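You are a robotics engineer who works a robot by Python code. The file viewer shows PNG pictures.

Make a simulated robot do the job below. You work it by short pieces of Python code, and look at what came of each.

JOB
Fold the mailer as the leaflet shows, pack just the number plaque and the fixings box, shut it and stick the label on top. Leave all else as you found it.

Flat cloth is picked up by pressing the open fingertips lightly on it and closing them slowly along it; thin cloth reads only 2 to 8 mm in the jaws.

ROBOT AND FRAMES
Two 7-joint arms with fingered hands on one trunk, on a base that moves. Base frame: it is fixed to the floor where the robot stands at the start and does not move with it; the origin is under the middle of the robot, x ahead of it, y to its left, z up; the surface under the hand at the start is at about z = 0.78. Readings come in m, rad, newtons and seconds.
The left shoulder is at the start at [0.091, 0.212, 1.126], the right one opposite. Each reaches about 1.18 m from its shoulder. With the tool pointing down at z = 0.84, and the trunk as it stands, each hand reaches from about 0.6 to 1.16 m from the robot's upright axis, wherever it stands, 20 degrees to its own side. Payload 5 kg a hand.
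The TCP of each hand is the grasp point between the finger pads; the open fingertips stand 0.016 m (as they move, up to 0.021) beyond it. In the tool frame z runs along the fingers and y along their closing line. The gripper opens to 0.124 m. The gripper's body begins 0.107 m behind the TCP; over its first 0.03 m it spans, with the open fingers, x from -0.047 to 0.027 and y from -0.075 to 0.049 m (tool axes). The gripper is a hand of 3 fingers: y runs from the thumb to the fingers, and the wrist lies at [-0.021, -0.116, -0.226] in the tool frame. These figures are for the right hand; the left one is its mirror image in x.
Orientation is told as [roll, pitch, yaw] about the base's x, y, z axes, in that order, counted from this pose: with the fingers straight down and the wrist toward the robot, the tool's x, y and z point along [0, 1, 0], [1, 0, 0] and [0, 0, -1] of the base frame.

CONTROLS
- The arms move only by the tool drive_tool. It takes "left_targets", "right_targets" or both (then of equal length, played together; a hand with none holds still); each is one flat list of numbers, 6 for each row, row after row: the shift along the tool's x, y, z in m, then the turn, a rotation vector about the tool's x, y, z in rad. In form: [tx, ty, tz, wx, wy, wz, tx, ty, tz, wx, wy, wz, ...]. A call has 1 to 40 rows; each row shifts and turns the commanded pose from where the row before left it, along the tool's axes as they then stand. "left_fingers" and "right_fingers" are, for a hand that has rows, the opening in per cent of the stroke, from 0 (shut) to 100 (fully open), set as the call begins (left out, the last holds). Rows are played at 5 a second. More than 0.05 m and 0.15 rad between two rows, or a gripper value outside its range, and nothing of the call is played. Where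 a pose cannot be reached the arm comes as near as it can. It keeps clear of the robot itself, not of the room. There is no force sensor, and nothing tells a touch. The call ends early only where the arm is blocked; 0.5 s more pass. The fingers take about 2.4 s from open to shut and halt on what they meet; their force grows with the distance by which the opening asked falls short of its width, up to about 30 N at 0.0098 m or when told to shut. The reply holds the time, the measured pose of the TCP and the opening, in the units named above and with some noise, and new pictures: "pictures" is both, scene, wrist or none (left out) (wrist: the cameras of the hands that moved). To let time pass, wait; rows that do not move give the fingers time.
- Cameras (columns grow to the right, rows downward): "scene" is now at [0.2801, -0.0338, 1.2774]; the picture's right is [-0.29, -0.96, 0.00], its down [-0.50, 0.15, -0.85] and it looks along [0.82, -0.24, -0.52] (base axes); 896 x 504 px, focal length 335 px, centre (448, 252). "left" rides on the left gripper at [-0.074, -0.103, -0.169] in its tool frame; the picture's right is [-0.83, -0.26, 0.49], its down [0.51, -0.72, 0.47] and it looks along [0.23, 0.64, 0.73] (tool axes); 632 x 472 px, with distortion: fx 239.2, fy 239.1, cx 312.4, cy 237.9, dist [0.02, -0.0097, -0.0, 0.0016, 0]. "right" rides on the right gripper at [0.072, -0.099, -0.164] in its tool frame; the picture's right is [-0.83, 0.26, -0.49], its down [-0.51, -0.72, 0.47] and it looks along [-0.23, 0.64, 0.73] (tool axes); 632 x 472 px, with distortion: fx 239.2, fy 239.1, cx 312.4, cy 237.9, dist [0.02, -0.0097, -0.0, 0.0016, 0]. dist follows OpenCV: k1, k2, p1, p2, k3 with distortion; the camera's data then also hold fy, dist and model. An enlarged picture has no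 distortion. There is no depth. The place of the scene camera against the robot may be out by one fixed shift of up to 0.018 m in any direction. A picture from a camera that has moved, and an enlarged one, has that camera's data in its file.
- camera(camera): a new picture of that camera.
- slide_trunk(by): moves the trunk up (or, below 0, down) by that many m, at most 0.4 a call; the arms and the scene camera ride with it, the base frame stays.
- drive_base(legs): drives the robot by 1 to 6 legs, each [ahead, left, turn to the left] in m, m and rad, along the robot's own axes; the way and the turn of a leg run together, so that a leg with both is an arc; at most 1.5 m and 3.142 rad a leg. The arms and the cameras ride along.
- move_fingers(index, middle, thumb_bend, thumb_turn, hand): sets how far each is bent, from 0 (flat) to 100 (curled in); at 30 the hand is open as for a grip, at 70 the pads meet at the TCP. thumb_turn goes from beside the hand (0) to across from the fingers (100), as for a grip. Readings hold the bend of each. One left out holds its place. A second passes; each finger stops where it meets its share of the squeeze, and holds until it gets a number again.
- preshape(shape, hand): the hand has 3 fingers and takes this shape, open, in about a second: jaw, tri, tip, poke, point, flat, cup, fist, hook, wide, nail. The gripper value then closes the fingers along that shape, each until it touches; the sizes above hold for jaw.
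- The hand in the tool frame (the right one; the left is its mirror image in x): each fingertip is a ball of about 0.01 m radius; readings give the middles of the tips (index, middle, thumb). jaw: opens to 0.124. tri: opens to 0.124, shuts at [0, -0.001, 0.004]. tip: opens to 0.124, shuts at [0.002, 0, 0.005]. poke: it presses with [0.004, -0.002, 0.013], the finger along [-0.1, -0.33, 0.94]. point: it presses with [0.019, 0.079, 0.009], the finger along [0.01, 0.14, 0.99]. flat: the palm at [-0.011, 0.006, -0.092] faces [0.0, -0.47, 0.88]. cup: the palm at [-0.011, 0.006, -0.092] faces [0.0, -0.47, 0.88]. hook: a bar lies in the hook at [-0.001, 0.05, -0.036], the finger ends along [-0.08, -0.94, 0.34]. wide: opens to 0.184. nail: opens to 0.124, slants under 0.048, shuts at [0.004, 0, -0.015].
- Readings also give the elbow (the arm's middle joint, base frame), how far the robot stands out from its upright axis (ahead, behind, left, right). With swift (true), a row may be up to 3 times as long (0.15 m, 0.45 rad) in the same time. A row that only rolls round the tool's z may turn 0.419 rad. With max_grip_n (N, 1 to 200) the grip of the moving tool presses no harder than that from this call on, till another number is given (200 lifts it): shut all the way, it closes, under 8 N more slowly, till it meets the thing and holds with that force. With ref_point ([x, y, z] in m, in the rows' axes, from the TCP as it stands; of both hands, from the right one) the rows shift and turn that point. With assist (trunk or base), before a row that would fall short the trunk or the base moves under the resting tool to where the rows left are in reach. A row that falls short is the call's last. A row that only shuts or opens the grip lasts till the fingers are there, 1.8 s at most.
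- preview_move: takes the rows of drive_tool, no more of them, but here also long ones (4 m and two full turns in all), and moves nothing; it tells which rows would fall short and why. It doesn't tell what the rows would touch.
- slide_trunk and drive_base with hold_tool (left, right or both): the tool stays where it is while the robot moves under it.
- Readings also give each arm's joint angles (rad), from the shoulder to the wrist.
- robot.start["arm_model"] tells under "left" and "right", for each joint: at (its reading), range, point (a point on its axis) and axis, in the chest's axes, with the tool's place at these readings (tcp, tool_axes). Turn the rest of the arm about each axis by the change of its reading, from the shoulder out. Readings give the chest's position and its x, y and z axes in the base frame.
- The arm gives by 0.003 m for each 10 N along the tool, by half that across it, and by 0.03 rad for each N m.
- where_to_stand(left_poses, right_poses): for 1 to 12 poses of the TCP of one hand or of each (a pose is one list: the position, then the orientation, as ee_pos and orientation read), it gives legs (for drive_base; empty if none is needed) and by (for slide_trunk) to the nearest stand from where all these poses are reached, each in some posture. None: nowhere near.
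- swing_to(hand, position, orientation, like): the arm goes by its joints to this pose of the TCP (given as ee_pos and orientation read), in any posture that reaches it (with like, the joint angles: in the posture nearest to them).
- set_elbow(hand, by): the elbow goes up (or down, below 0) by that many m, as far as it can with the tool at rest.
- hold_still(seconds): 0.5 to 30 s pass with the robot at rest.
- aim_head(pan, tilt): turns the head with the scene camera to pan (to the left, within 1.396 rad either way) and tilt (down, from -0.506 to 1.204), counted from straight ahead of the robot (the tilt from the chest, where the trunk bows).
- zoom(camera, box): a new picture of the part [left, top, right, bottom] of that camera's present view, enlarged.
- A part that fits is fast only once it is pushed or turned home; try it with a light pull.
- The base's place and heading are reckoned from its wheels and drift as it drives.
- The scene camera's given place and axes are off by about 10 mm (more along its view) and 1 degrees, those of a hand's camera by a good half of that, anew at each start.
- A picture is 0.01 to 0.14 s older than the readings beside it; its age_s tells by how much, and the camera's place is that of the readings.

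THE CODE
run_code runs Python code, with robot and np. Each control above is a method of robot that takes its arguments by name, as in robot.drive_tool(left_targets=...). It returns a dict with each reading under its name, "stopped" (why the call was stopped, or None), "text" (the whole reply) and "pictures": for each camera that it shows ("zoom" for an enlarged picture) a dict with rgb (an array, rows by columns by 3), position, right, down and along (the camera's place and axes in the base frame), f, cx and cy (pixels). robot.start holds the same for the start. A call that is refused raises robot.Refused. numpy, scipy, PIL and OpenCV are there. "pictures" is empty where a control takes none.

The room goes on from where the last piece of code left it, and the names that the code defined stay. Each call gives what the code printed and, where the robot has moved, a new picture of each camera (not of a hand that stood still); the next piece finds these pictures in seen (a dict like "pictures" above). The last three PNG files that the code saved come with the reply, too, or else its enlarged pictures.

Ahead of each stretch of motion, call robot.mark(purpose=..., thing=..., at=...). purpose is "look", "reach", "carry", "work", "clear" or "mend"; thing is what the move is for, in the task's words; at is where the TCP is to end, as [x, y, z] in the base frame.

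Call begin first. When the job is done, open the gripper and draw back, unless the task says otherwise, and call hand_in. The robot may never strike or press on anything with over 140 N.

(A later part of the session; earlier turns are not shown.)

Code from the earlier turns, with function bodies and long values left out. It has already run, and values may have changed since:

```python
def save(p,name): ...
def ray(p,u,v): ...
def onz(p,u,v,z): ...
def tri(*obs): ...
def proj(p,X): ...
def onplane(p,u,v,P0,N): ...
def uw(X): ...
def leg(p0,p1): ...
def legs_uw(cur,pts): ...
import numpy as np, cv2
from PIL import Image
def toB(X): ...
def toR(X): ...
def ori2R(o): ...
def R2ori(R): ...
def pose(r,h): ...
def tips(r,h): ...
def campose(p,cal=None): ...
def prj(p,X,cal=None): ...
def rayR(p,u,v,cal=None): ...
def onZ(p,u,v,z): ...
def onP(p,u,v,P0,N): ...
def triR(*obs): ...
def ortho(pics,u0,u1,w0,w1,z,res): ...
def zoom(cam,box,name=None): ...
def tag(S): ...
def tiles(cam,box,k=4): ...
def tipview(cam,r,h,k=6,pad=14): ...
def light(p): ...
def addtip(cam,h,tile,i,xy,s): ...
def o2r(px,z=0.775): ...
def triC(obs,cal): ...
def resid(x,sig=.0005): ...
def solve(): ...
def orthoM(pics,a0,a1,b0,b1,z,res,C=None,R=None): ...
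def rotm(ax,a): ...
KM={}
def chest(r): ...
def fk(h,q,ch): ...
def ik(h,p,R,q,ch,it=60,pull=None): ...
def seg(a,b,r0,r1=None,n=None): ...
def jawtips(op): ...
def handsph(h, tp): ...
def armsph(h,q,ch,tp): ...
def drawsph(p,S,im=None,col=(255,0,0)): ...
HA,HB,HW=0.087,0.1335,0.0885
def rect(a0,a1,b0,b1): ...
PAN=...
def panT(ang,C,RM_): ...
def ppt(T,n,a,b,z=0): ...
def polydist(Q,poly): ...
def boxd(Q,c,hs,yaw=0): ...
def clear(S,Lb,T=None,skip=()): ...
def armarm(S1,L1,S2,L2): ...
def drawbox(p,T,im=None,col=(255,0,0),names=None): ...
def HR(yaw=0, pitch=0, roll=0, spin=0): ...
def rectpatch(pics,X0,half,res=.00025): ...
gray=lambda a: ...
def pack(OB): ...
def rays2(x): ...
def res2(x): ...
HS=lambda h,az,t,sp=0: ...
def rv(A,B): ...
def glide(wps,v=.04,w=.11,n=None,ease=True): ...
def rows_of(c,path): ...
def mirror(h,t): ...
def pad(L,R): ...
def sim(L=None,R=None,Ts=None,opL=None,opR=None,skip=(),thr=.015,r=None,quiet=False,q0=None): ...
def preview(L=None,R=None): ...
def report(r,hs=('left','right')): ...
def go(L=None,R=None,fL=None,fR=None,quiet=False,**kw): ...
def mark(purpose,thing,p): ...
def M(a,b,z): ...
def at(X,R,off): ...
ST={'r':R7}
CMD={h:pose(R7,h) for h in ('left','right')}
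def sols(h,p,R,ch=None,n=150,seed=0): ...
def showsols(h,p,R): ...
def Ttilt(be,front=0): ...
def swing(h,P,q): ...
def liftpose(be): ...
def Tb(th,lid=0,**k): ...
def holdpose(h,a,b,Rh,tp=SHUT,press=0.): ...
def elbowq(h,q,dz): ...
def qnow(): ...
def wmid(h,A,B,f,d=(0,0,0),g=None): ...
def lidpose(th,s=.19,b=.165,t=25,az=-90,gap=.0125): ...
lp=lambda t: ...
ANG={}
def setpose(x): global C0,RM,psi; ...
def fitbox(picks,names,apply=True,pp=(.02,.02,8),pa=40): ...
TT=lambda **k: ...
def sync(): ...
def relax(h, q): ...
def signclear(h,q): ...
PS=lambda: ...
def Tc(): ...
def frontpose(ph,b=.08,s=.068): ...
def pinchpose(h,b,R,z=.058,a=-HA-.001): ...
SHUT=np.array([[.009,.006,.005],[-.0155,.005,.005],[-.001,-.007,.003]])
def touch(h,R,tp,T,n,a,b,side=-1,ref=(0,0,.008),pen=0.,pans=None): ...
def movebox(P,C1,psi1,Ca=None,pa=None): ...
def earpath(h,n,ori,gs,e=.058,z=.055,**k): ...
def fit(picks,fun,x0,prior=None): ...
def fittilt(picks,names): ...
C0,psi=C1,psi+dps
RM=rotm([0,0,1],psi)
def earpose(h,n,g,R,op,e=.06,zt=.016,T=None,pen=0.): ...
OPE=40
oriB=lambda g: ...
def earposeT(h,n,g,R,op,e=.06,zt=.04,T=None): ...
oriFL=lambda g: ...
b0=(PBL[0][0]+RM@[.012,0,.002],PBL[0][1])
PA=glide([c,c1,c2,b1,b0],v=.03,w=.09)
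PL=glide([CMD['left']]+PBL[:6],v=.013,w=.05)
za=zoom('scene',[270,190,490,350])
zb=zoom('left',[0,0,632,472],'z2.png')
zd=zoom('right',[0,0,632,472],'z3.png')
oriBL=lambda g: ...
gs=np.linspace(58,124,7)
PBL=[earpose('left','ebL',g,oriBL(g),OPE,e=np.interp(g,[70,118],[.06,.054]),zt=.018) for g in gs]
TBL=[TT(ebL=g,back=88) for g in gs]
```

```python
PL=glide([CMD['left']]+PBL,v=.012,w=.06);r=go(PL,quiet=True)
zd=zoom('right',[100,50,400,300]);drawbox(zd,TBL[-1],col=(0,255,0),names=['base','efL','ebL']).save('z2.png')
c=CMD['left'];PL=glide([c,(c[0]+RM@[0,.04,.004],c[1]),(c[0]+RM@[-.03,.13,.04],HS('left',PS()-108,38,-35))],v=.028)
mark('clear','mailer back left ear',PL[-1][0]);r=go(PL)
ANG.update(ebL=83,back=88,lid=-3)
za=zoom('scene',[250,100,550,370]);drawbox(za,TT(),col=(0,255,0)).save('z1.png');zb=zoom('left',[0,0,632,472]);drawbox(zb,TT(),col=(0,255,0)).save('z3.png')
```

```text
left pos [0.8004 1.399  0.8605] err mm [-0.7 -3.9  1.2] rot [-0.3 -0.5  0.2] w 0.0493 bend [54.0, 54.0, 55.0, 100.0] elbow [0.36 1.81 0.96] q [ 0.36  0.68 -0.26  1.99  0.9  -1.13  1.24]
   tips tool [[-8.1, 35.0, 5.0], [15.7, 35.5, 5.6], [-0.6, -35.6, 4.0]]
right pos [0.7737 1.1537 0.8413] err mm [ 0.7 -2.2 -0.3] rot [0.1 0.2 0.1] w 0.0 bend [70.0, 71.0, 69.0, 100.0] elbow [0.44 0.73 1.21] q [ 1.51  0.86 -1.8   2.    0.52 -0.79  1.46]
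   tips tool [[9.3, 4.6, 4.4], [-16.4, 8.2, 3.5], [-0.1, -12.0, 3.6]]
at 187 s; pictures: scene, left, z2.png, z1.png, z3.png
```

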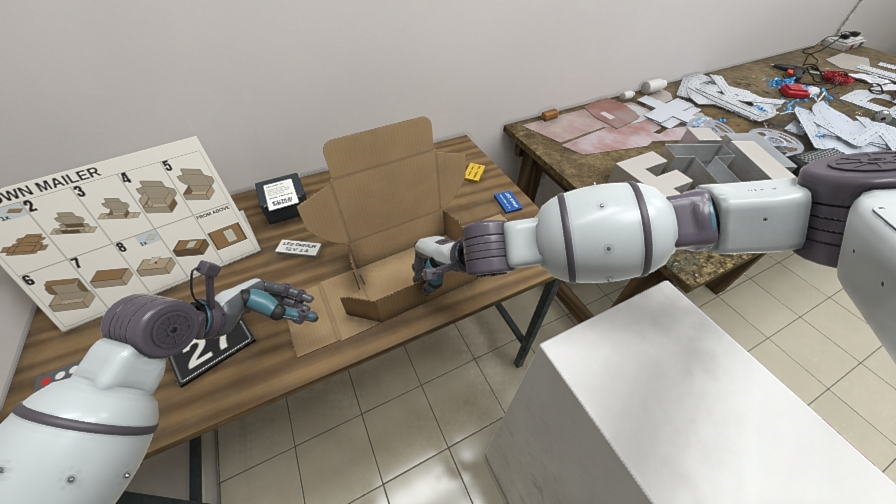

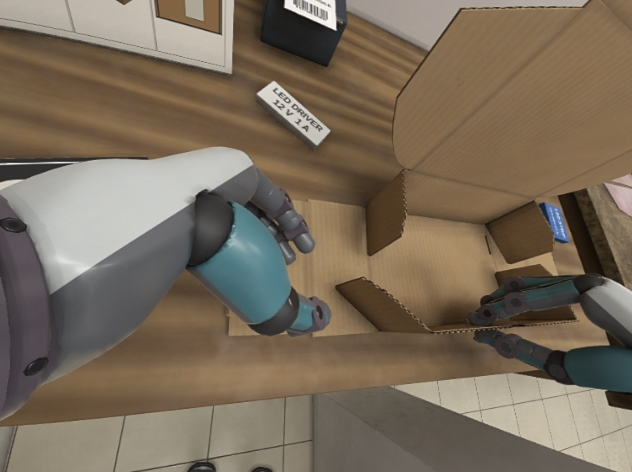

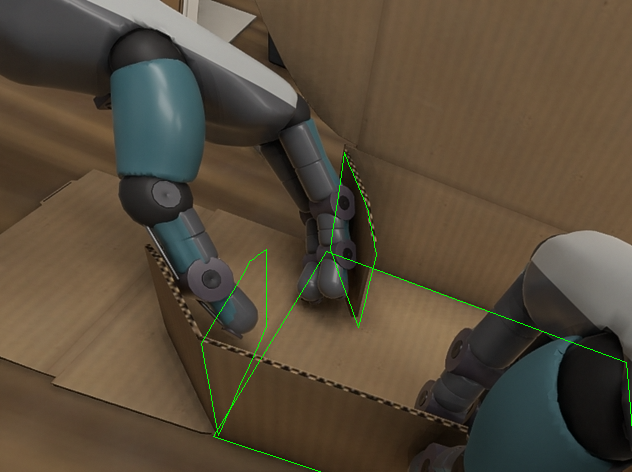

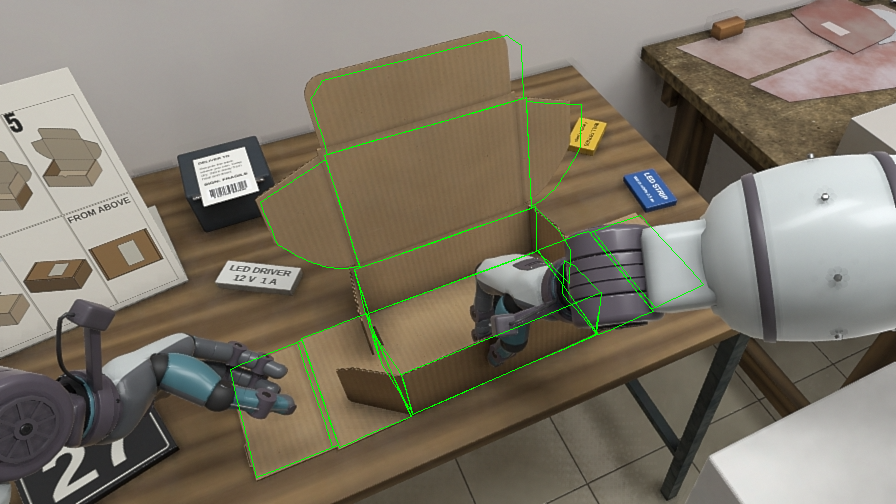

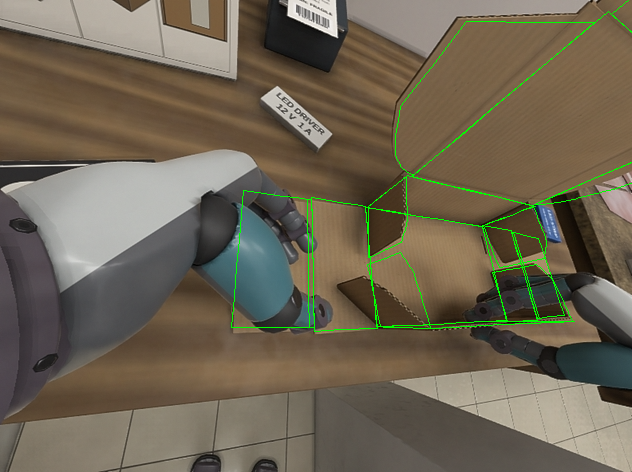

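```python
ANG.update(efL=50,ebL=86,back=85,lid=-2)
x=fitbox([(zb,336,286,'efL',-.158,.2135),(zb,428,330,'front',-.1755,.1305),(zb,407,176,'back',.1755,.1305),(zb,404,239,'ebL',.158,.2135),(zb,231,332,'innL',-.0815,.316),(zb,458,16,'flL',.311,.203),(zb,489,248,'base',.046,-.1277),
(za,231,371,'innL',.0815,.316),(za,256,479,'innL',-.0815,.316),(za,338,372,'efL',-.158,.2135),(za,399,374,'front',-.1755,.1305),(za,256,197,'flL',.311,.203),(za,573,100,'flR',.311,-.203),(za,356,268,'back',.1755,.1305),(za,639,213,'innR',.0815,-.316)],['back','lid','front','efL','ebL'])
oriFL=lambda g:HS('left',PS()-np.interp(g,[50,118],[62,46]),46,0)
gs=np.linspace(ANG['efL'],127,7);PFL=[earposeT('left','efL',g,oriFL(g),OPE,e=np.interp(g,[70,118],[.058,.054]),zt=.04) for g in gs];TFL=[TT(efL=g) for g in gs]
f0=(PFL[0][0]+RM@[-.012,.016,0],PFL[0][1]);c=CMD['left']
PA=glide([c,wmid('left',c,f0,.6,(0,.035,.01),.8),f0],v=.03,w=.11)
q=sim(PA,None,TT(),OPE,None,thr=.02);print(ST['risk']);q=sim(PFL,None,TFL,OPE,None,thr=.02,q0=q);print(ST['risk']);preview(PA+PFL)
```

```text
fit [-0.0011  0.0004  0.3926 85.1615 -4.9075 92.5318 33.3947 83.3546] res mm [22.6  4.6  2.9  1.7  0.8  2.8  6.3  1.6  1.8  8.3  2.6  0.9  2.   3.6  3.6]
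C0 [0.8565 1.146  0.7798] psi 5.5 {'back': 85.2, 'lid': -4.9, 'front': 92.5, 'flL': 0, 'efR': 94, 'ebR': 83, 'flR': -2, 'efL': 33.4, 'ebL': 83.4}
left rows 10 ik err 0.0002 limit margin 0.38 max step 0.16 q [ 0.12  0.34 -0.3   2.13 -0.16 -0.99  1.53] elbow [0.24 1.68 0.88]
R/tip/front -4@0; R/thumb/front -1@0; R/fing/front 1@0; L/tip/innL 17@9; L/tip/table 18@9; L/tip/efL 19@9
[]
left rows 7 ik err 0.0002 limit margin 0.42 max step 0.10 q [ 0.23  0.03 -0.36  1.97 -0.57 -1.13  1.69] elbow [0.26 1.53 0.85]
R/tip/front -4@0; R/thumb/front -1@0; L/thumb/efL -0@6; L/tip/efL -0@1; R/fing/front 1@0; L/thumb/front 1@6; L/tip/ebL 12@6; L/tip/outL 15@4; L/tip/strL 16@1; L/tip/innL 16@0; L/tip/table 17@4; L/fing/ebL 17@6
[]
preview: every row is in reach
at 187 s; pictures: scene
```

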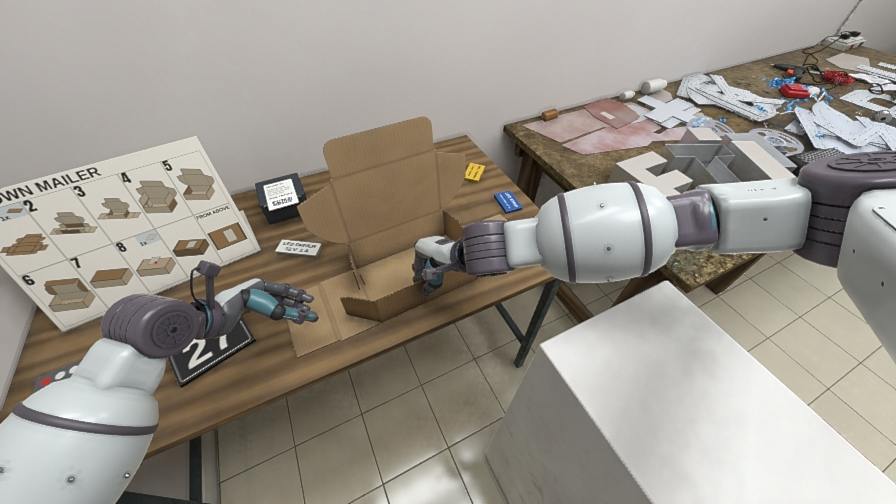

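```python
mark('mend','mailer front left ear',PFL[-1][0]);r=go(PA+glide([f0]+PFL,v=.014,w=.05)+[PFL[-1]]*2,quiet=True)
zd=zoom('right',[100,50,400,300]);drawbox(zd,TFL[-1],col=(0,255,0),names=['base','efL','ebL']).save('z2.png')
c=CMD['left'];PL=glide([c,(c[0]+RM@[0,.05,.004],c[1]),(c[0]+RM@[.0,.13,.05],HS('left',PS()-58,40,-20))],v=.03)
mark('clear','mailer front left ear',PL[-1][0]);r=go(PL)
ANG.update(efL=85)
za=zoom('scene',[250,100,550,370]);drawbox(za,TT(),col=(0,255,0)).save('z1.png');zb=zoom('left',[0,0,632,472]);drawbox(zb,TT(),col=(0,255,0)).save('z3.png')
```

```text
left pos [0.824  1.416  0.8731] err mm [-1.4 -3.5  1.6] rot [ 0.1 -0.5  0.2] w 0.05 bend [54.0, 54.0, 54.0, 100.0] elbow [0.28 1.71 0.89] q [ 0.21  0.4  -0.24  2.18 -0.03 -1.24  1.88]
   tips tool [[-8.1, 35.0, 5.0], [15.7, 35.5, 5.6], [-0.5, -36.2, 4.3]]
right pos [0.7737 1.1539 0.8414] err mm [ 0.7 -2.  -0.2] rot [ 0.1  0.  -0.1] w 0.0 bend [71.0, 70.0, 69.0, 100.0] elbow [0.44 0.73 1.22] q [ 1.51  0.86 -1.8   2.    0.52 -0.79  1.46]
   tips tool [[8.8, 4.8, 5.3], [-16.4, 8.2, 3.5], [-0.1, -12.0, 3.6]]
at 193 s; pictures: scene, left, z2.png, z1.png, z3.png
```

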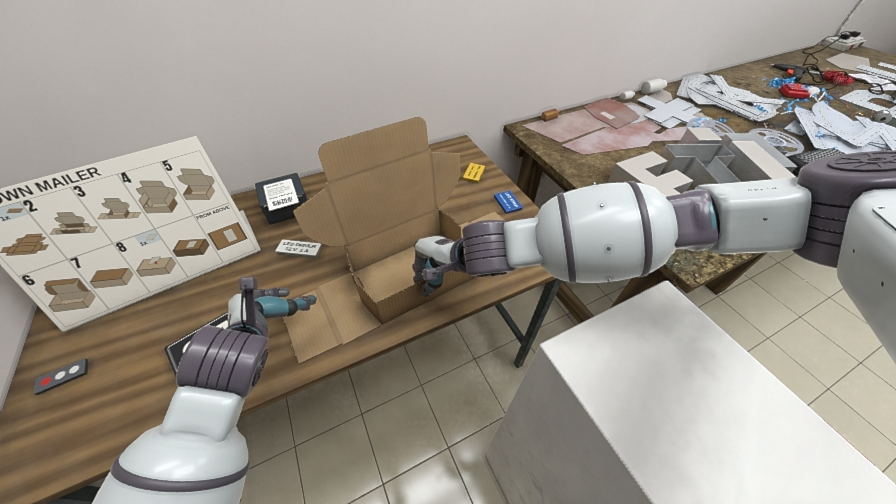

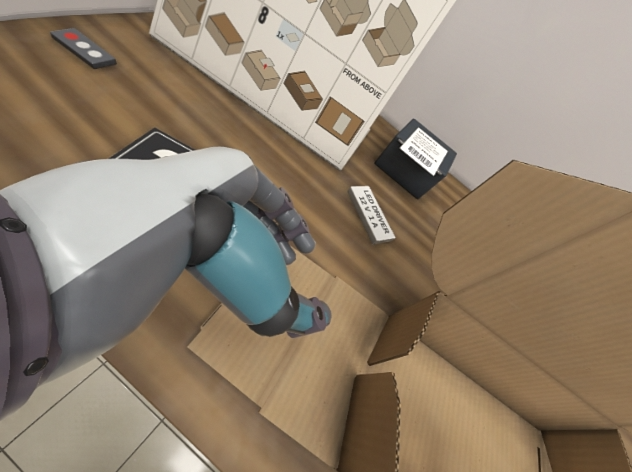

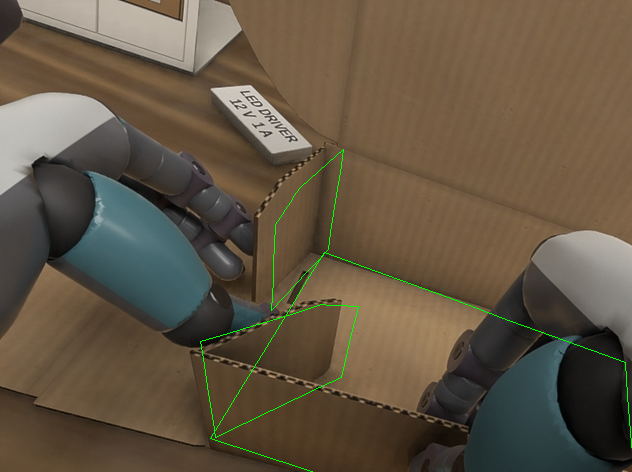

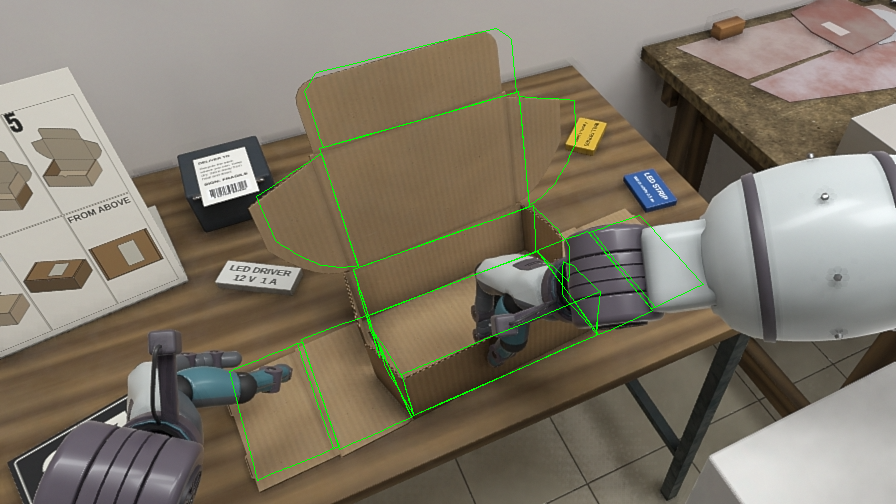

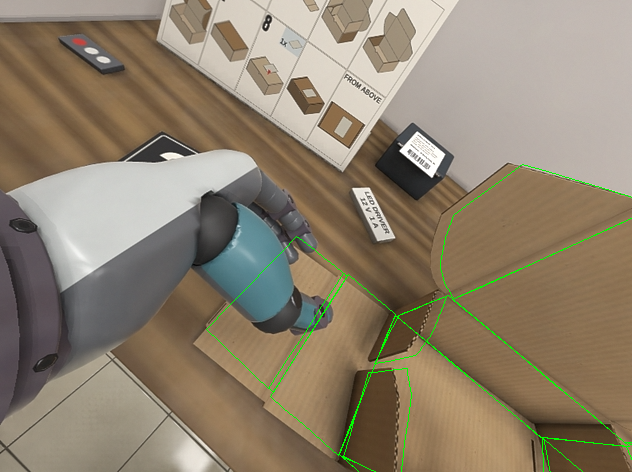

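```python
zd=zoom('right',[0,0,632,472],'z2.png');z4=zoom('left',[320,270,480,472],'z3.png');z5=zoom('scene',[330,235,410,330],'z1.png')
```

```text
at 193 s; pictures: z2.png, z3.png, z1.png
```

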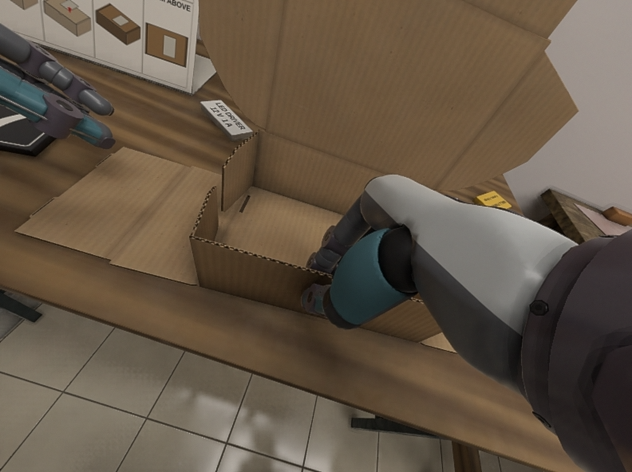

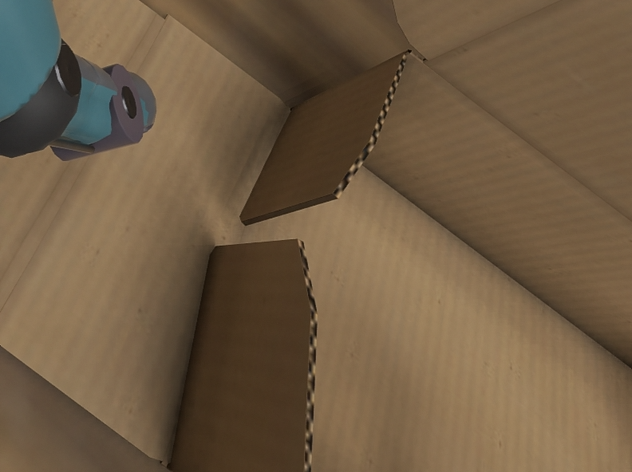

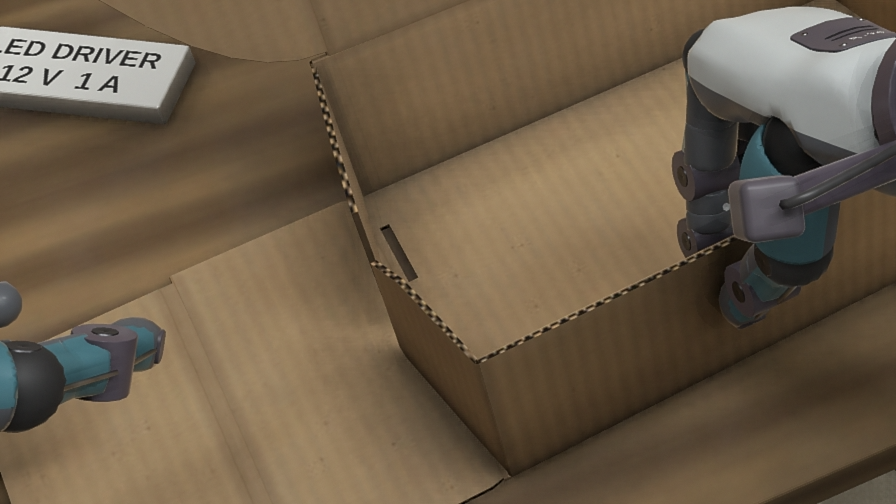

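```python
x=fitbox([(z4,301,241,'efL',-.158,.2135),(z4,213,247,'efL',-.0925,.2135),(z4,338,196,'ebL',.158,.2135),(z4,242,220,'ebL',.0925,.2135),(z4,410,51,'back',.1755,.1305),(z4,169,16,'outL',.0885,.2225),(z5,313,61,'back',.1755,.1305),(z5,478,362,'front',-.1755,.1305),(z5,374,262,'efL',-.158,.2135),(z5,354,211,'ebL',.158,.2135),(z5,399,253,'base',.046,.1277),(z5,171,277,'outL',.0885,.2225),
(zd,14,231,'innL',-.0815,.316),(zd,124,148,'innL',.0815,.316),(zd,191,237,'front',-.1755,.1305),(zd,257,131,'back',.1755,.1305),(zd,578,111,'flR',.311,-.203),(za,260,489,'innL',-.0815,.316),(za,250,203,'flL',.311,.203),(za,563,100,'flR',.311,-.203),(za,631,209,'innR',.0815,-.316)],['back','lid','front','efL','ebL'])
```

```text
fit [-0.0001  0.0062  2.9978 82.4599 -1.509  92.0196 78.7983 79.7437] res mm [1.  0.9 0.5 1.7 2.2 1.7 1.  0.4 0.6 0.7 1.5 1.4 0.6 1.1 1.6 4.4 2.2 4.2 3.5 4.  5. ]
C0 [0.8564 1.1522 0.7798] psi 8.5 {'back': 82.5, 'lid': -1.5, 'front': 92.0, 'flL': 0, 'efR': 94, 'ebR': 83, 'flR': -2, 'efL': 78.8, 'ebL': 79.7}
at 193 s; pictures: none, as the robot has not moved
```

```python
print((tips(ST['r'],'right')-C0)@RM)
OPS=68;offT=jawtips(OPS)[2]+[0,0,.003]
PINR=HR(PS(),0,16);pr=pinchpose('right',-.035,PINR,z=.06,a=-HA+.001)
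c=CMD['right'];PRg=[c]*2+glide([c,pr],n=4)
def tiltT(pit,rol,**k):
    # box tipped back by pit about the back crease and rolled by rol (left side up if >0) about the other side's crease
    Rr=rotm([1,0,0],np.radians(rol));pr_=np.array([0,-np.sign(rol)*HB,0]);Rp=rotm([0,1,0],np.radians(pit));pp_=np.array([HA,0,0])
    R=Rr@Rp;t=Rr@(pp_-Rp@pp_-pr_)+pr_
    return panT({**ANG,**k},C0+RM@t,RM@R)
def carried(P,T,T0):
    R=T['front'][0]@T0['front'][0].T;return (T['front'][1]+R@(P[0]-T0['front'][1]),R@P[1])
Tl=tiltT(13,4,front=80);prl=carried(pr,Tl,TT());print(prl[0]-pr[0],ppt(Tl,'innL',-.04,.316)-C0,ppt(Tl,'innL',-.0815,.316)-C0)
def sidepose(h,ph,T,a=-.03,s=.165):
    sg=1 if h=='left' else -1;R=HR(PS()-sg*90,np.interp(ph,[0,50,95],[45,45,30]),0)
    n='inn'+h[0].upper();S,Lb=handsph(h,jawtips(OPS));m=np.array([l in('tip','thumb') for l in Lb])&(S[:,1]<0)
    Q=S[m,:3]@R.T;N=-T[n][0][:,2];X=ppt(T,n,a,sg*(HB+s))-R@offT
    for g_ in np.arange(.07,0,-.0005):
        if (polydist((Q+X+N*g_-T[n][1])@T[n][0],PAN[n][3])-S[m,3]).min()<=0: break
    return (X+N*g_,R)
s0=sidepose('left',8,Tl,a=-.045,s=.168);print((s0[0]+s0[1]@offT-C0)@RM)
s0=(s0[0]-[0,0,.004],s0[1]);s1=(s0[0]+RM@[0,.05,.012],s0[1])
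c=CMD['left'];PL=glide([c,wmid('left',c,s1,.6,(0,0,.035),.8),s1],v=.03)
q=sim(PL,PRg,TT(),OPS,25,thr=.025);print(ST['risk']);preview(PL,PRg)
q=sim([s1,s0],[prl],Tl,OPS,SHUT,thr=.025,q0=q);print(ST['risk'])
phs=np.linspace(12,92,9);Ts=[TT(outL=p,efL=max(79,min(p+5,90)),ebL=max(79,min(p+5,90))) for p in phs]
q=sim([sidepose('left',p,T,a=-.03,s=np.interp(p,[12,60],[.168,.135])) for p,T in zip(phs,Ts)],[pr],Ts,OPS,SHUT,thr=.025,q0=q);print(ST['risk'])
```

```text
[[-0.0758  0.0232  0.0586]
 [-0.075  -0.0019  0.0542]
 [-0.0934  0.0159  0.0581]]
[ 0.0067 -0.0068  0.0456] [-0.0825  0.3041  0.0599] [-0.1224  0.2975  0.0692]
[-0.048   0.3003  0.0323]
left rows 23 ik err 0.0001 limit margin 0.30 max step 0.14 q [ 0.66  1.14 -0.94  1.71 -0.26  0.75  1.11] elbow [0.42 1.93 1.13]
right rows 23 ik err 0.0000 limit margin 0.51 max step 0.09 q [ 1.6   0.95 -1.88  1.95  0.69 -0.58  1.24] elbow [0.41 0.7  1.25]
L/elbow/wallL -57@19; L/upper/wallL -42@19; L/fore/wallL -37@19; R/tip/front 11@0; R/thumb/front 12@0; R/fing/front 16@5
[(('L', np.str_('elbow'), 'wallL'), -57, 19), (('L', np.str_('upper'), 'wallL'), -42, 19), (('L', np.str_('fore'), 'wallL'), -37, 19)]
preview: every row is in reach
left rows 2 ik err 0.0001 limit margin 0.80 max step 0.08 q [ 0.71  1.06 -0.98  1.71 -0.31  0.68  1.14] elbow [0.44 1.91 1.11]
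right rows 2 ik err 0.0000 limit margin 0.55 max step 0.21 q [ 1.71  0.98 -1.92  1.96  0.9  -0.53  1.14] elbow [0.41 0.69 1.28]
L/elbow/wallL -56@0; L/upper/wallL -41@0; L/fore/wallL -36@0; R/tip/front -6@0; R/fing/front -4@0; R/thumb/front -1@0; L/thumb/innL 2@1; L/tip/table 20@1; L/tip/innL 21@1
[]
left rows 9 ik err 0.0000 limit margin 0.65 max step 0.15 q [ 1.46  0.92 -1.62  1.86 -0.81  0.28  1.95] elbow [0.6  1.83 1.21]
right rows 9 ik err 0.0000 limit margin 0.56 max step 0.21 q [ 1.61  0.94 -1.89  1.95  0.69 -0.58  1.25] elbow [0.41 0.7  1.25]
L/elbow/wallL -24@2; L/upper/wallL -9@2; R/tip/front -6@0; L/fore/wallL -4@2; R/fing/front -4@0; R/thumb/front -1@0; L/thumb/innL -0@1; L/tip/innL -0@4; L/tip/table 2@0; L/thumb/table 9@0
[(('L', np.str_('elbow'), 'wallL'), -24, 2), (('L', np.str_('upper'), 'wallL'), -9, 2), (('L', np.str_('fore'), 'wallL'), -4, 2)]
at 193 s; pictures: scene
```

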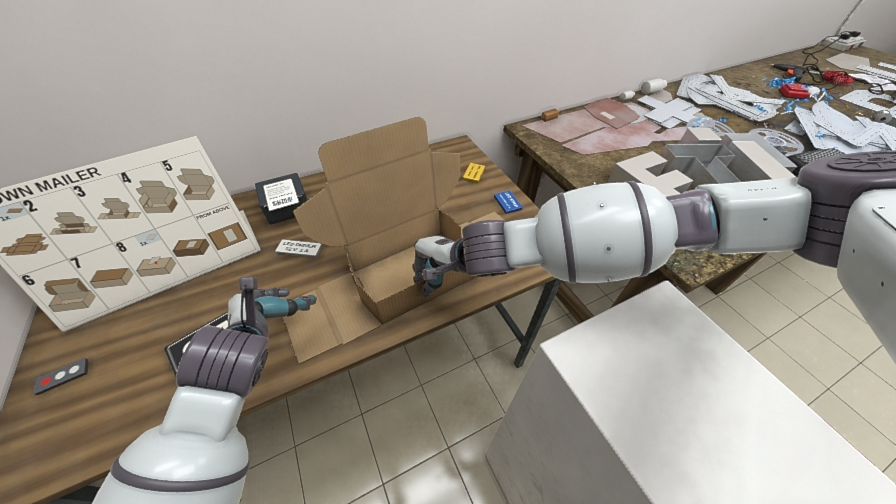

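```python
import inspect
s=open('/workdir/runs/start0/col.py').read();print(s[:s.find('def drawsph')])
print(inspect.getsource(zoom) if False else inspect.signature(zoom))
print(ST['r']['text'])
for o in (0,25,50,68,100): print(o,np.round(jawtips(o),4).tolist())
r=robot.camera(camera='scene');P0=tag(r['pictures'])['scene']
Image.fromarray(P0['rgb']).save('s0.png')
Z=zoom('scene',[230,60,680,313]);Image.fromarray(Z['rgb']).save('s1.png')
r=robot.camera(camera='left');P1=tag(r['pictures'])['left'];Image.fromarray(P1['rgb']).save('s2.png')
```

```text
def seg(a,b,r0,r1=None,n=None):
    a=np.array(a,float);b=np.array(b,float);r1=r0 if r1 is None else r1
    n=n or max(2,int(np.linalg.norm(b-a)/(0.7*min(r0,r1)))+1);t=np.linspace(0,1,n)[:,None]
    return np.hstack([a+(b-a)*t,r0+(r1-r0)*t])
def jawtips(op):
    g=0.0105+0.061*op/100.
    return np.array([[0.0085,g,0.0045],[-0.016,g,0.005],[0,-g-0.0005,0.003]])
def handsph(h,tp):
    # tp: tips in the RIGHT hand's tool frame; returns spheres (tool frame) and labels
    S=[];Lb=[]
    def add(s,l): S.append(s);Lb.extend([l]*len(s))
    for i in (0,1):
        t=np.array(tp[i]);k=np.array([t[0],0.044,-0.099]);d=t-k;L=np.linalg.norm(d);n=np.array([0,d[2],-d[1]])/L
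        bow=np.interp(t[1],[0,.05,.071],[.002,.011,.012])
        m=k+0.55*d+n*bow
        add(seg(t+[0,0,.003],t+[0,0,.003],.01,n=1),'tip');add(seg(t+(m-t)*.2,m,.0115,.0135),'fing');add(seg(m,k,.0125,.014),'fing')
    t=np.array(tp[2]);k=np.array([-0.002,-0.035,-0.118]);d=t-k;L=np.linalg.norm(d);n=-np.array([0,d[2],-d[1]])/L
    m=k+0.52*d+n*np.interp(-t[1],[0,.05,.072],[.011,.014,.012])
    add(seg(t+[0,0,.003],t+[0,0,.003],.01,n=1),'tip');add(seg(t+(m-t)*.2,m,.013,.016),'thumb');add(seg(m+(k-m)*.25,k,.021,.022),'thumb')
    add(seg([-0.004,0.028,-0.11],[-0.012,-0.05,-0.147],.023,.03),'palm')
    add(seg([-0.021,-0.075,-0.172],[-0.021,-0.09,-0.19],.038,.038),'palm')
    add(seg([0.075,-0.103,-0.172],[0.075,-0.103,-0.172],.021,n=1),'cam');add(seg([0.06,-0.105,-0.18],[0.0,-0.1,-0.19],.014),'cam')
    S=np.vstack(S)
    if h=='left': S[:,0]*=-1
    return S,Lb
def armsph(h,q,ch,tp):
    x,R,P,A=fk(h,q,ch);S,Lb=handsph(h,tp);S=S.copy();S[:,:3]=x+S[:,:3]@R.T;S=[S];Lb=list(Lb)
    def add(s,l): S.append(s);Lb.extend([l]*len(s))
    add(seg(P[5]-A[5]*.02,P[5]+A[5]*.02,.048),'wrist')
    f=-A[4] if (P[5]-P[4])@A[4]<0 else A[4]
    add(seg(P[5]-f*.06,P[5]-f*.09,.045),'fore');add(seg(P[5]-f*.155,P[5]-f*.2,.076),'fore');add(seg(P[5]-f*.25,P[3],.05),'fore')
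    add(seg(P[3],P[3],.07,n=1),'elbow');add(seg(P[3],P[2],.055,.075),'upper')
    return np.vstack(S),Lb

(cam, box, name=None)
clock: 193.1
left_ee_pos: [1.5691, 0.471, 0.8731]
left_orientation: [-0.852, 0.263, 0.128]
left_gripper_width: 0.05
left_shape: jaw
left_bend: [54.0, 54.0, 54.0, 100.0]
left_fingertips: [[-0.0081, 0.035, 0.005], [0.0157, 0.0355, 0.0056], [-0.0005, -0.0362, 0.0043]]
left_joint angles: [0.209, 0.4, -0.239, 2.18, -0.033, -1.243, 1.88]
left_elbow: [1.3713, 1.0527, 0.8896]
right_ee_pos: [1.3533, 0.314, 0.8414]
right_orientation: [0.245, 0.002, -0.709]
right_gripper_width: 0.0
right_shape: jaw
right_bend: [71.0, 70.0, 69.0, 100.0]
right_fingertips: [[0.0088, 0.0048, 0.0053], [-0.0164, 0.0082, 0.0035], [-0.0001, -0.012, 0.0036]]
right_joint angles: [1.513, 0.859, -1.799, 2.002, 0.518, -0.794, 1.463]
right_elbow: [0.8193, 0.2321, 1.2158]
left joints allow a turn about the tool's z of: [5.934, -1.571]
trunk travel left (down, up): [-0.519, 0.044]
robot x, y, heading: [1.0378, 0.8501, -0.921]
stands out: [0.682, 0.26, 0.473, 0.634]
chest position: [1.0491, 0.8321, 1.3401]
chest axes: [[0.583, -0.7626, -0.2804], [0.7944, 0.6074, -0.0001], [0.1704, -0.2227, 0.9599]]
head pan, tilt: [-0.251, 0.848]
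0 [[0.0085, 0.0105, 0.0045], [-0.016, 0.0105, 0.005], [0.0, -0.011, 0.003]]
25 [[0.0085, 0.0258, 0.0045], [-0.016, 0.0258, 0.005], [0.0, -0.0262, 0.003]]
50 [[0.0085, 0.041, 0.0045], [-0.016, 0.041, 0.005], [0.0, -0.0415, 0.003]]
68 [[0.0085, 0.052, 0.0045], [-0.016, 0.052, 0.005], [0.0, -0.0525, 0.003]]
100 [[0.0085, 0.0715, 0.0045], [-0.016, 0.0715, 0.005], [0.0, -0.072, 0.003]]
at 193 s; pictures: s0.png, s1.png, s2.png
```

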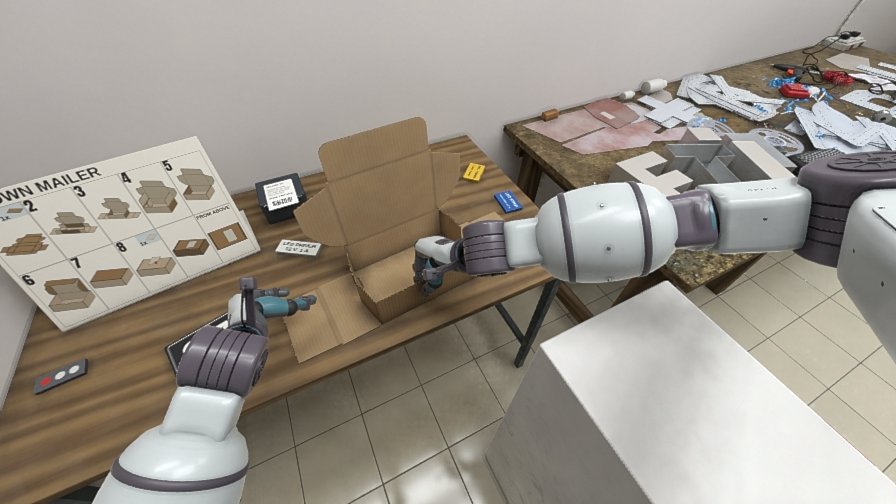

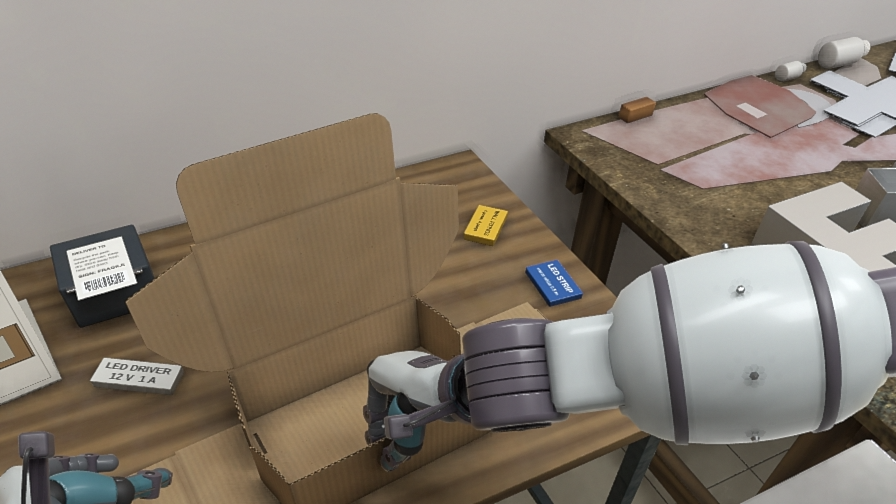

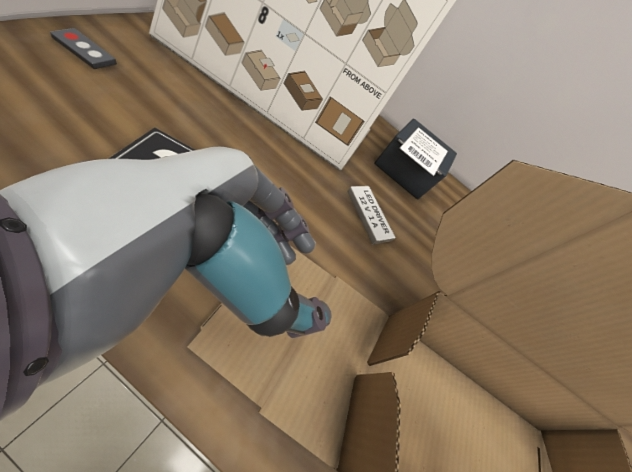

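```python
print(KM['left']['lim'].tolist())
print(OPS,offT,PINR,pr, CMD['right'][0],CMD['left'][0])
def boxT(C,ps,**k): return panT({**ANG,**k},np.array(C,float),rotm([0,0,1],np.radians(ps)))
def Cfrom(pin,ps,b,a=-HA-.001):
    return np.r_[np.array(pin[:2])-(rotm([0,0,1],np.radians(ps))@np.array([a,b,0]))[:2],C0[2]]
def ftip(h,op): 
    t=mirror(h,jawtips(op));return (t[0]+t[1])/2+[0,0,.003]
# fingertip centre path in (b,z), pitch, opening
ROLL=[(.296,-.022,60,50),(.294,0.0,60,50),(.283,.045,57,50),(.255,.092,52,50),(.212,.128,46,50),(.16,.148,40,50),(.109,.147,32,50),(.083,.129,25,50),(.069,.1005,18,50),(.075,.069,12,42),(.092,.043,8,22),(.1165,.03,5,0)]
def rollpose(h,C,ps,b,z,pit,op,a=-.045,dy=0):
    sg=1 if h=='left' else -1;Rm=rotm([0,0,1],np.radians(ps));R=HR(ps-sg*(90-dy),pit,0)
    return at(np.array(C)+Rm@np.array([a,sg*b,z]),R,ftip(h,op))
ch=chest(ST['r'])
for ps in (25,35,45):
    C=Cfrom([0.80,1.12],ps,-.025)
    W=[rollpose('left',C,ps,*x) for x in ROLL]
    L=glide([CMD['left'],(W[0][0]+[-.02,.02,.08],W[0][1])]+W)
    Rp=(np.r_[0.80,1.12,CMD['right'][0][2]],HR(ps,0,14))
    R=glide([CMD['right'],Rp])
    print('psi',ps,'C',C);q=sim(L,R,None,50,SHUT,thr=.04)
```

```text
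[[-1.15192, 2.96706], [-0.40143, 2.56563], [-2.56563, 2.56563], [0.03491, 2.51327], [-2.86234, 2.86234], [-2.00713, 2.00713], [-3.00197, 3.00197]]
68 [ 0.     -0.0525  0.006 ] [[-0.1417  0.9891 -0.0406]
 [ 0.9508  0.1474  0.2726]
 [ 0.2756  0.     -0.9613]] (array([0.7768, 1.1027, 0.8475]), array([[-0.1417,  0.9891, -0.0406],
       [ 0.9508,  0.1474,  0.2726],
       [ 0.2756,  0.    , -0.9613]])) [0.7729 1.1559 0.8416] [0.8254 1.4194 0.8715]
psi 25 C [0.8692 1.1798 0.7798]
left rows 35 ik err 0.0002 limit margin 0.22 max step 0.57 q [ 0.44  0.24 -0.29  1.93 -2.46  1.37  2.61] elbow [0.37 1.61 0.88]
right rows 35 ik err 0.0001 limit margin 0.46 max step 0.19 q [ 1.79  0.82 -2.1   1.82  1.07 -0.36  0.79] elbow [0.47 0.73 1.29]
L/elbow/wallL -28@27; L/tip/table -24@21; L/fing/table -21@21; L/upper/wallL -13@27; L/fore/wallL -8@27; L/thumb/table 4@23; L/palm/table 20@21; L/wrist/table 29@22
psi 35 C [0.8577 1.191  0.7798]
left rows 34 ik err 0.0001 limit margin 0.19 max step 0.47 q [ 0.33  0.11 -0.23  2.03 -2.67  1.39  2.68] elbow [0.31 1.56 0.86]
right rows 34 ik err 0.0001 limit margin 0.40 max step 0.29 q [ 1.83  0.78 -2.16  1.76  1.56 -0.3   0.21] elbow [0.48 0.74 1.31]
L/elbow/wallL 7@25; L/tip/table 19@33; L/upper/wallL 22@25; L/fore/wallL 27@25; L/thumb/table 30@33; L/fing/table 34@20
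psi 45 C [0.8445 1.1999 0.7798]
left rows 33 ik err 0.0002 limit margin -0.01 max step 0.45 q [ 0.26  0.07 -0.28  2.11 -2.86  1.35  2.86] elbow [0.28 1.55 0.86]
right rows 33 ik err 0.0001 limit margin 0.39 max step 0.46 q [ 1.77  0.79 -2.06  1.69  1.91 -0.41 -0.3 ] elbow [0.48 0.74 1.29]
L/tip/table 23@32; L/thumb/table 34@32; L/fing/table 35@32
at 193 s; pictures: none, as the robot has not moved
```

```python
def scan(h,P,tp=None,T=None,n=60,ch=None):
    ch=ch or chest(ST['r']);lim=KM[h]['lim'];out=[];rng=np.random.default_rng(0)
    for k in range(n):
        q,e=ik(h,*P,lim[:,0]+(lim[:,1]-lim[:,0])*rng.uniform(.15,.85,7),ch,it=80)
        m=np.minimum(q-lim[:,0],lim[:,1]-q).min()
        if e<1e-3 and m>.2:
            S,Lb=armsph(h,q,ch,jawtips(50) if tp is None else tp);c=clear(S,Lb)
            d=min((v,k_) for k_,v in c.items() if k_[1] in('wallL','sign','leaflet') or (k_[1]=='table' and k_[0] in('wrist','fore','elbow','cam')))
            out.append((q,fk(h,q,ch)[2][3],m,d))
    out.sort(key=lambda x:(x[0][5]>0,x[1][2]));last=None
    for q,el,m,d in out:
        if last is None or np.abs(q-last).max()>.3: print('  ',np.round(q,2),'elb',np.round(el,2),'lim %.2f'%m,'clr %.3f'%d[0],d[1]);last=q
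for ps in (35,):
    C=Cfrom([0.80,1.12],ps,-.025)
    for i in (0,6,11):
        print(ps,ROLL[i]);scan('left',rollpose('left',C,ps,*ROLL[i]))
```

```text
35 (0.296, -0.022, 60, 50)
   [-0.05 -0.18  0.53  1.71  1.76 -1.39 -1.83] elb [0.12 1.48 0.88] lim 0.22 clr 0.131 (np.str_('wrist'), 'table')
   [-0.13 -0.01  0.35  1.71 -1.21  1.2   1.25] elb [0.09 1.56 0.88] lim 0.39 clr 0.130 (np.str_('wrist'), 'table')
   [-0.19  0.27  0.08  1.71 -0.87  0.94  1.07] elb [0.1  1.69 0.91] lim 0.67 clr 0.128 (np.str_('wrist'), 'table')
   [-0.13  0.67 -0.34  1.71 -0.15  0.71  0.55] elb [0.18 1.83 0.97] lim 0.80 clr 0.028 (np.str_('elbow'), 'wallL')
   [ 0.03  0.88 -0.67  1.71  0.34  0.74  0.17] elb [0.26 1.89 1.02] lim 0.80 clr -0.022 (np.str_('elbow'), 'wallL')
   [ 0.27  1.   -1.05  1.71  0.68  0.84 -0.08] elb [0.33 1.91 1.05] lim 0.80 clr -0.039 (np.str_('elbow'), 'wallL')
   [ 1.    1.01 -2.04  1.71  1.17  1.17 -0.37] elb [0.48 1.89 1.11] lim 0.53 clr -0.007 (np.str_('elbow'), 'wallL')
35 (0.109, 0.147, 32, 50)
   [ 0.16  0.    0.02  2.21  0.82 -1.18 -0.75] elb [0.23 1.54 0.86] lim 0.30 clr 0.200 (np.str_('fore'), 'table')
   [ 0.2   0.4  -0.23  2.21  0.82 -0.86 -0.41] elb [0.28 1.7  0.89] lim 0.30 clr 0.163 (np.str_('elbow'), 'wallL')
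   [ 0.52  0.88 -0.76  2.21  0.47 -0.49  0.34] elb [0.41 1.86 1.03] lim 0.30 clr 0.013 (np.str_('elbow'), 'wallL')
   [ 0.69  0.97 -0.97  2.21  0.25 -0.43  0.65] elb [0.45 1.88 1.07] lim 0.30 clr -0.003 (np.str_('elbow'), 'wallL')
   [ 0.93  1.03 -1.26  2.21 -0.03 -0.42  1.03] elb [0.49 1.89 1.12] lim 0.30 clr -0.010 (np.str_('elbow'), 'wallL')
   [ 1.22  1.05 -1.6   2.21 -0.3  -0.44  1.4 ] elb [0.53 1.89 1.17] lim 0.30 clr -0.006 (np.str_('elbow'), 'wallL')
   [ 1.63  0.99 -2.08  2.21 -0.6  -0.55  1.85] elb [0.59 1.86 1.25] lim 0.30 clr 0.022 (np.str_('elbow'), 'wallL')
35 (0.1165, 0.03, 5, 0)
   [ 0.31  0.02 -0.16  2.03  0.43 -1.44 -0.55] elb [0.3  1.53 0.86] lim 0.42 clr 0.155 (np.str_('fore'), 'table')
   [ 0.42  0.36 -0.43  2.03  0.56 -1.25 -0.2 ] elb [0.37 1.67 0.89] lim 0.48 clr 0.149 (np.str_('fore'), 'table')
   [ 1.12  0.83 -1.4   2.03  0.59 -0.79  0.58] elb [0.57 1.81 1.11] lim 0.48 clr 0.072 (np.str_('elbow'), 'wallL')
   [ 1.54  0.8  -1.91  2.03  0.45 -0.64  0.99] elb [0.63 1.79 1.21] lim 0.48 clr 0.095 (np.str_('elbow'), 'wallL')
   [ 1.77  0.71 -2.21  2.03  0.28 -0.57  1.33] elb [0.67 1.76 1.28] lim 0.36 clr 0.133 (np.str_('elbow'), 'wallL')
at 193 s; pictures: none, as the robot has not moved
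```

```python
def trace(h,path,q,step=3,op=50):
    ch=chest(ST['r']);q=np.array(q,float)
    for i,P in enumerate(path):
        q,e=ik(h,*P,q,ch);q=soft(h,q,*P,ch)
        if i%step==0 or i==len(path)-1:
            S,Lb=armsph(h,q,ch,jawtips(op));c=clear(S,Lb);d=min((v,k_) for k_,v in c.items() if k_[1] in('wallL','sign','leaflet'))
            print(i,np.round(q,2),'elb',np.round(fk(h,q,ch)[2][3],2),'e %.3f'%e,'clr %.3f'%d[0],*d[1])
    return q
for ps,p0 in ((35,60),(35,50)):
    C=Cfrom([0.80,1.12],ps,-.025)
    RL=[(b,z,np.interp(p,[32,60],[32,p0]) if p>32 else p,o) for b,z,p,o in ROLL]
    W=[rollpose('left',C,ps,*x) for x in RL]
    print('psi',ps,p0)
    q,_=ik('left',*W[0],[-.15,.1,.25,1.71,2.0,-1.1,-1.9],ch)
    trace('left',glide(W),q,2)
```

```text
psi 35 60
0 [-0.16  0.08  0.26  1.74  2.03 -1.1  -1.92] elb [0.09 1.6  0.89] e 0.000 clr 0.232 fore wallL
2 [-0.2   0.12  0.23  1.94  1.92 -0.97 -1.72] elb [0.08 1.63 0.9 ] e 0.000 clr 0.228 fore wallL
4 [-0.17  0.24  0.12  2.14  1.62 -0.78 -1.32] elb [0.1  1.68 0.9 ] e 0.000 clr 0.182 elbow wallL
6 [ 0.    0.3  -0.03  2.23  1.14 -0.79 -0.8 ] elb [0.18 1.69 0.89] e 0.000 clr 0.177 elbow wallL
8 [ 0.22  0.23 -0.16  2.19  0.77 -1.04 -0.5 ] elb [0.27 1.63 0.87] e 0.000 clr 0.236 elbow wallL
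10 [ 0.33  0.19 -0.25  2.1   0.6  -1.22 -0.4 ] elb [0.32 1.6  0.87] e 0.000 clr 0.266 elbow wallL
12 [ 0.36  0.2  -0.3   2.03  0.51 -1.32 -0.37] elb [0.33 1.6  0.87] e 0.000 clr 0.269 elbow wallL
13 [ 0.36  0.2  -0.3   2.03  0.51 -1.34 -0.36] elb [0.33 1.6  0.87] e 0.000 clr 0.266 elbow wallL
psi 35 50
0 [-0.21  0.15  0.22  1.87  1.86 -0.96 -1.73] elb [0.08 1.64 0.9 ] e 0.000 clr 0.216 fore wallL
2 [-0.23  0.21  0.19  2.04  1.74 -0.86 -1.51] elb [0.07 1.67 0.91] e 0.000 clr 0.190 elbow wallL
4 [-0.16  0.3   0.09  2.2   1.43 -0.77 -1.11] elb [0.11 1.7  0.91] e 0.000 clr 0.159 elbow wallL
6 [ 0.02  0.29 -0.02  2.25  1.06 -0.86 -0.73] elb [0.19 1.68 0.88] e 0.000 clr 0.185 elbow wallL
8 [ 0.21  0.21 -0.15  2.19  0.77 -1.06 -0.52] elb [0.27 1.62 0.86] e 0.000 clr 0.243 elbow wallL
10 [ 0.32  0.18 -0.24  2.1   0.6  -1.23 -0.42] elb [0.32 1.6  0.86] e 0.000 clr 0.272 elbow wallL
12 [ 0.35  0.18 -0.29  2.03  0.51 -1.33 -0.38] elb [0.33 1.6  0.87] e 0.000 clr 0.270 cam sign
13 [ 0.35  0.19 -0.29  2.03  0.5  -1.35 -0.38] elb [0.33 1.6  0.87] e 0.000 clr 0.271 cam sign
at 193 s; pictures: none, as the robot has not moved
```

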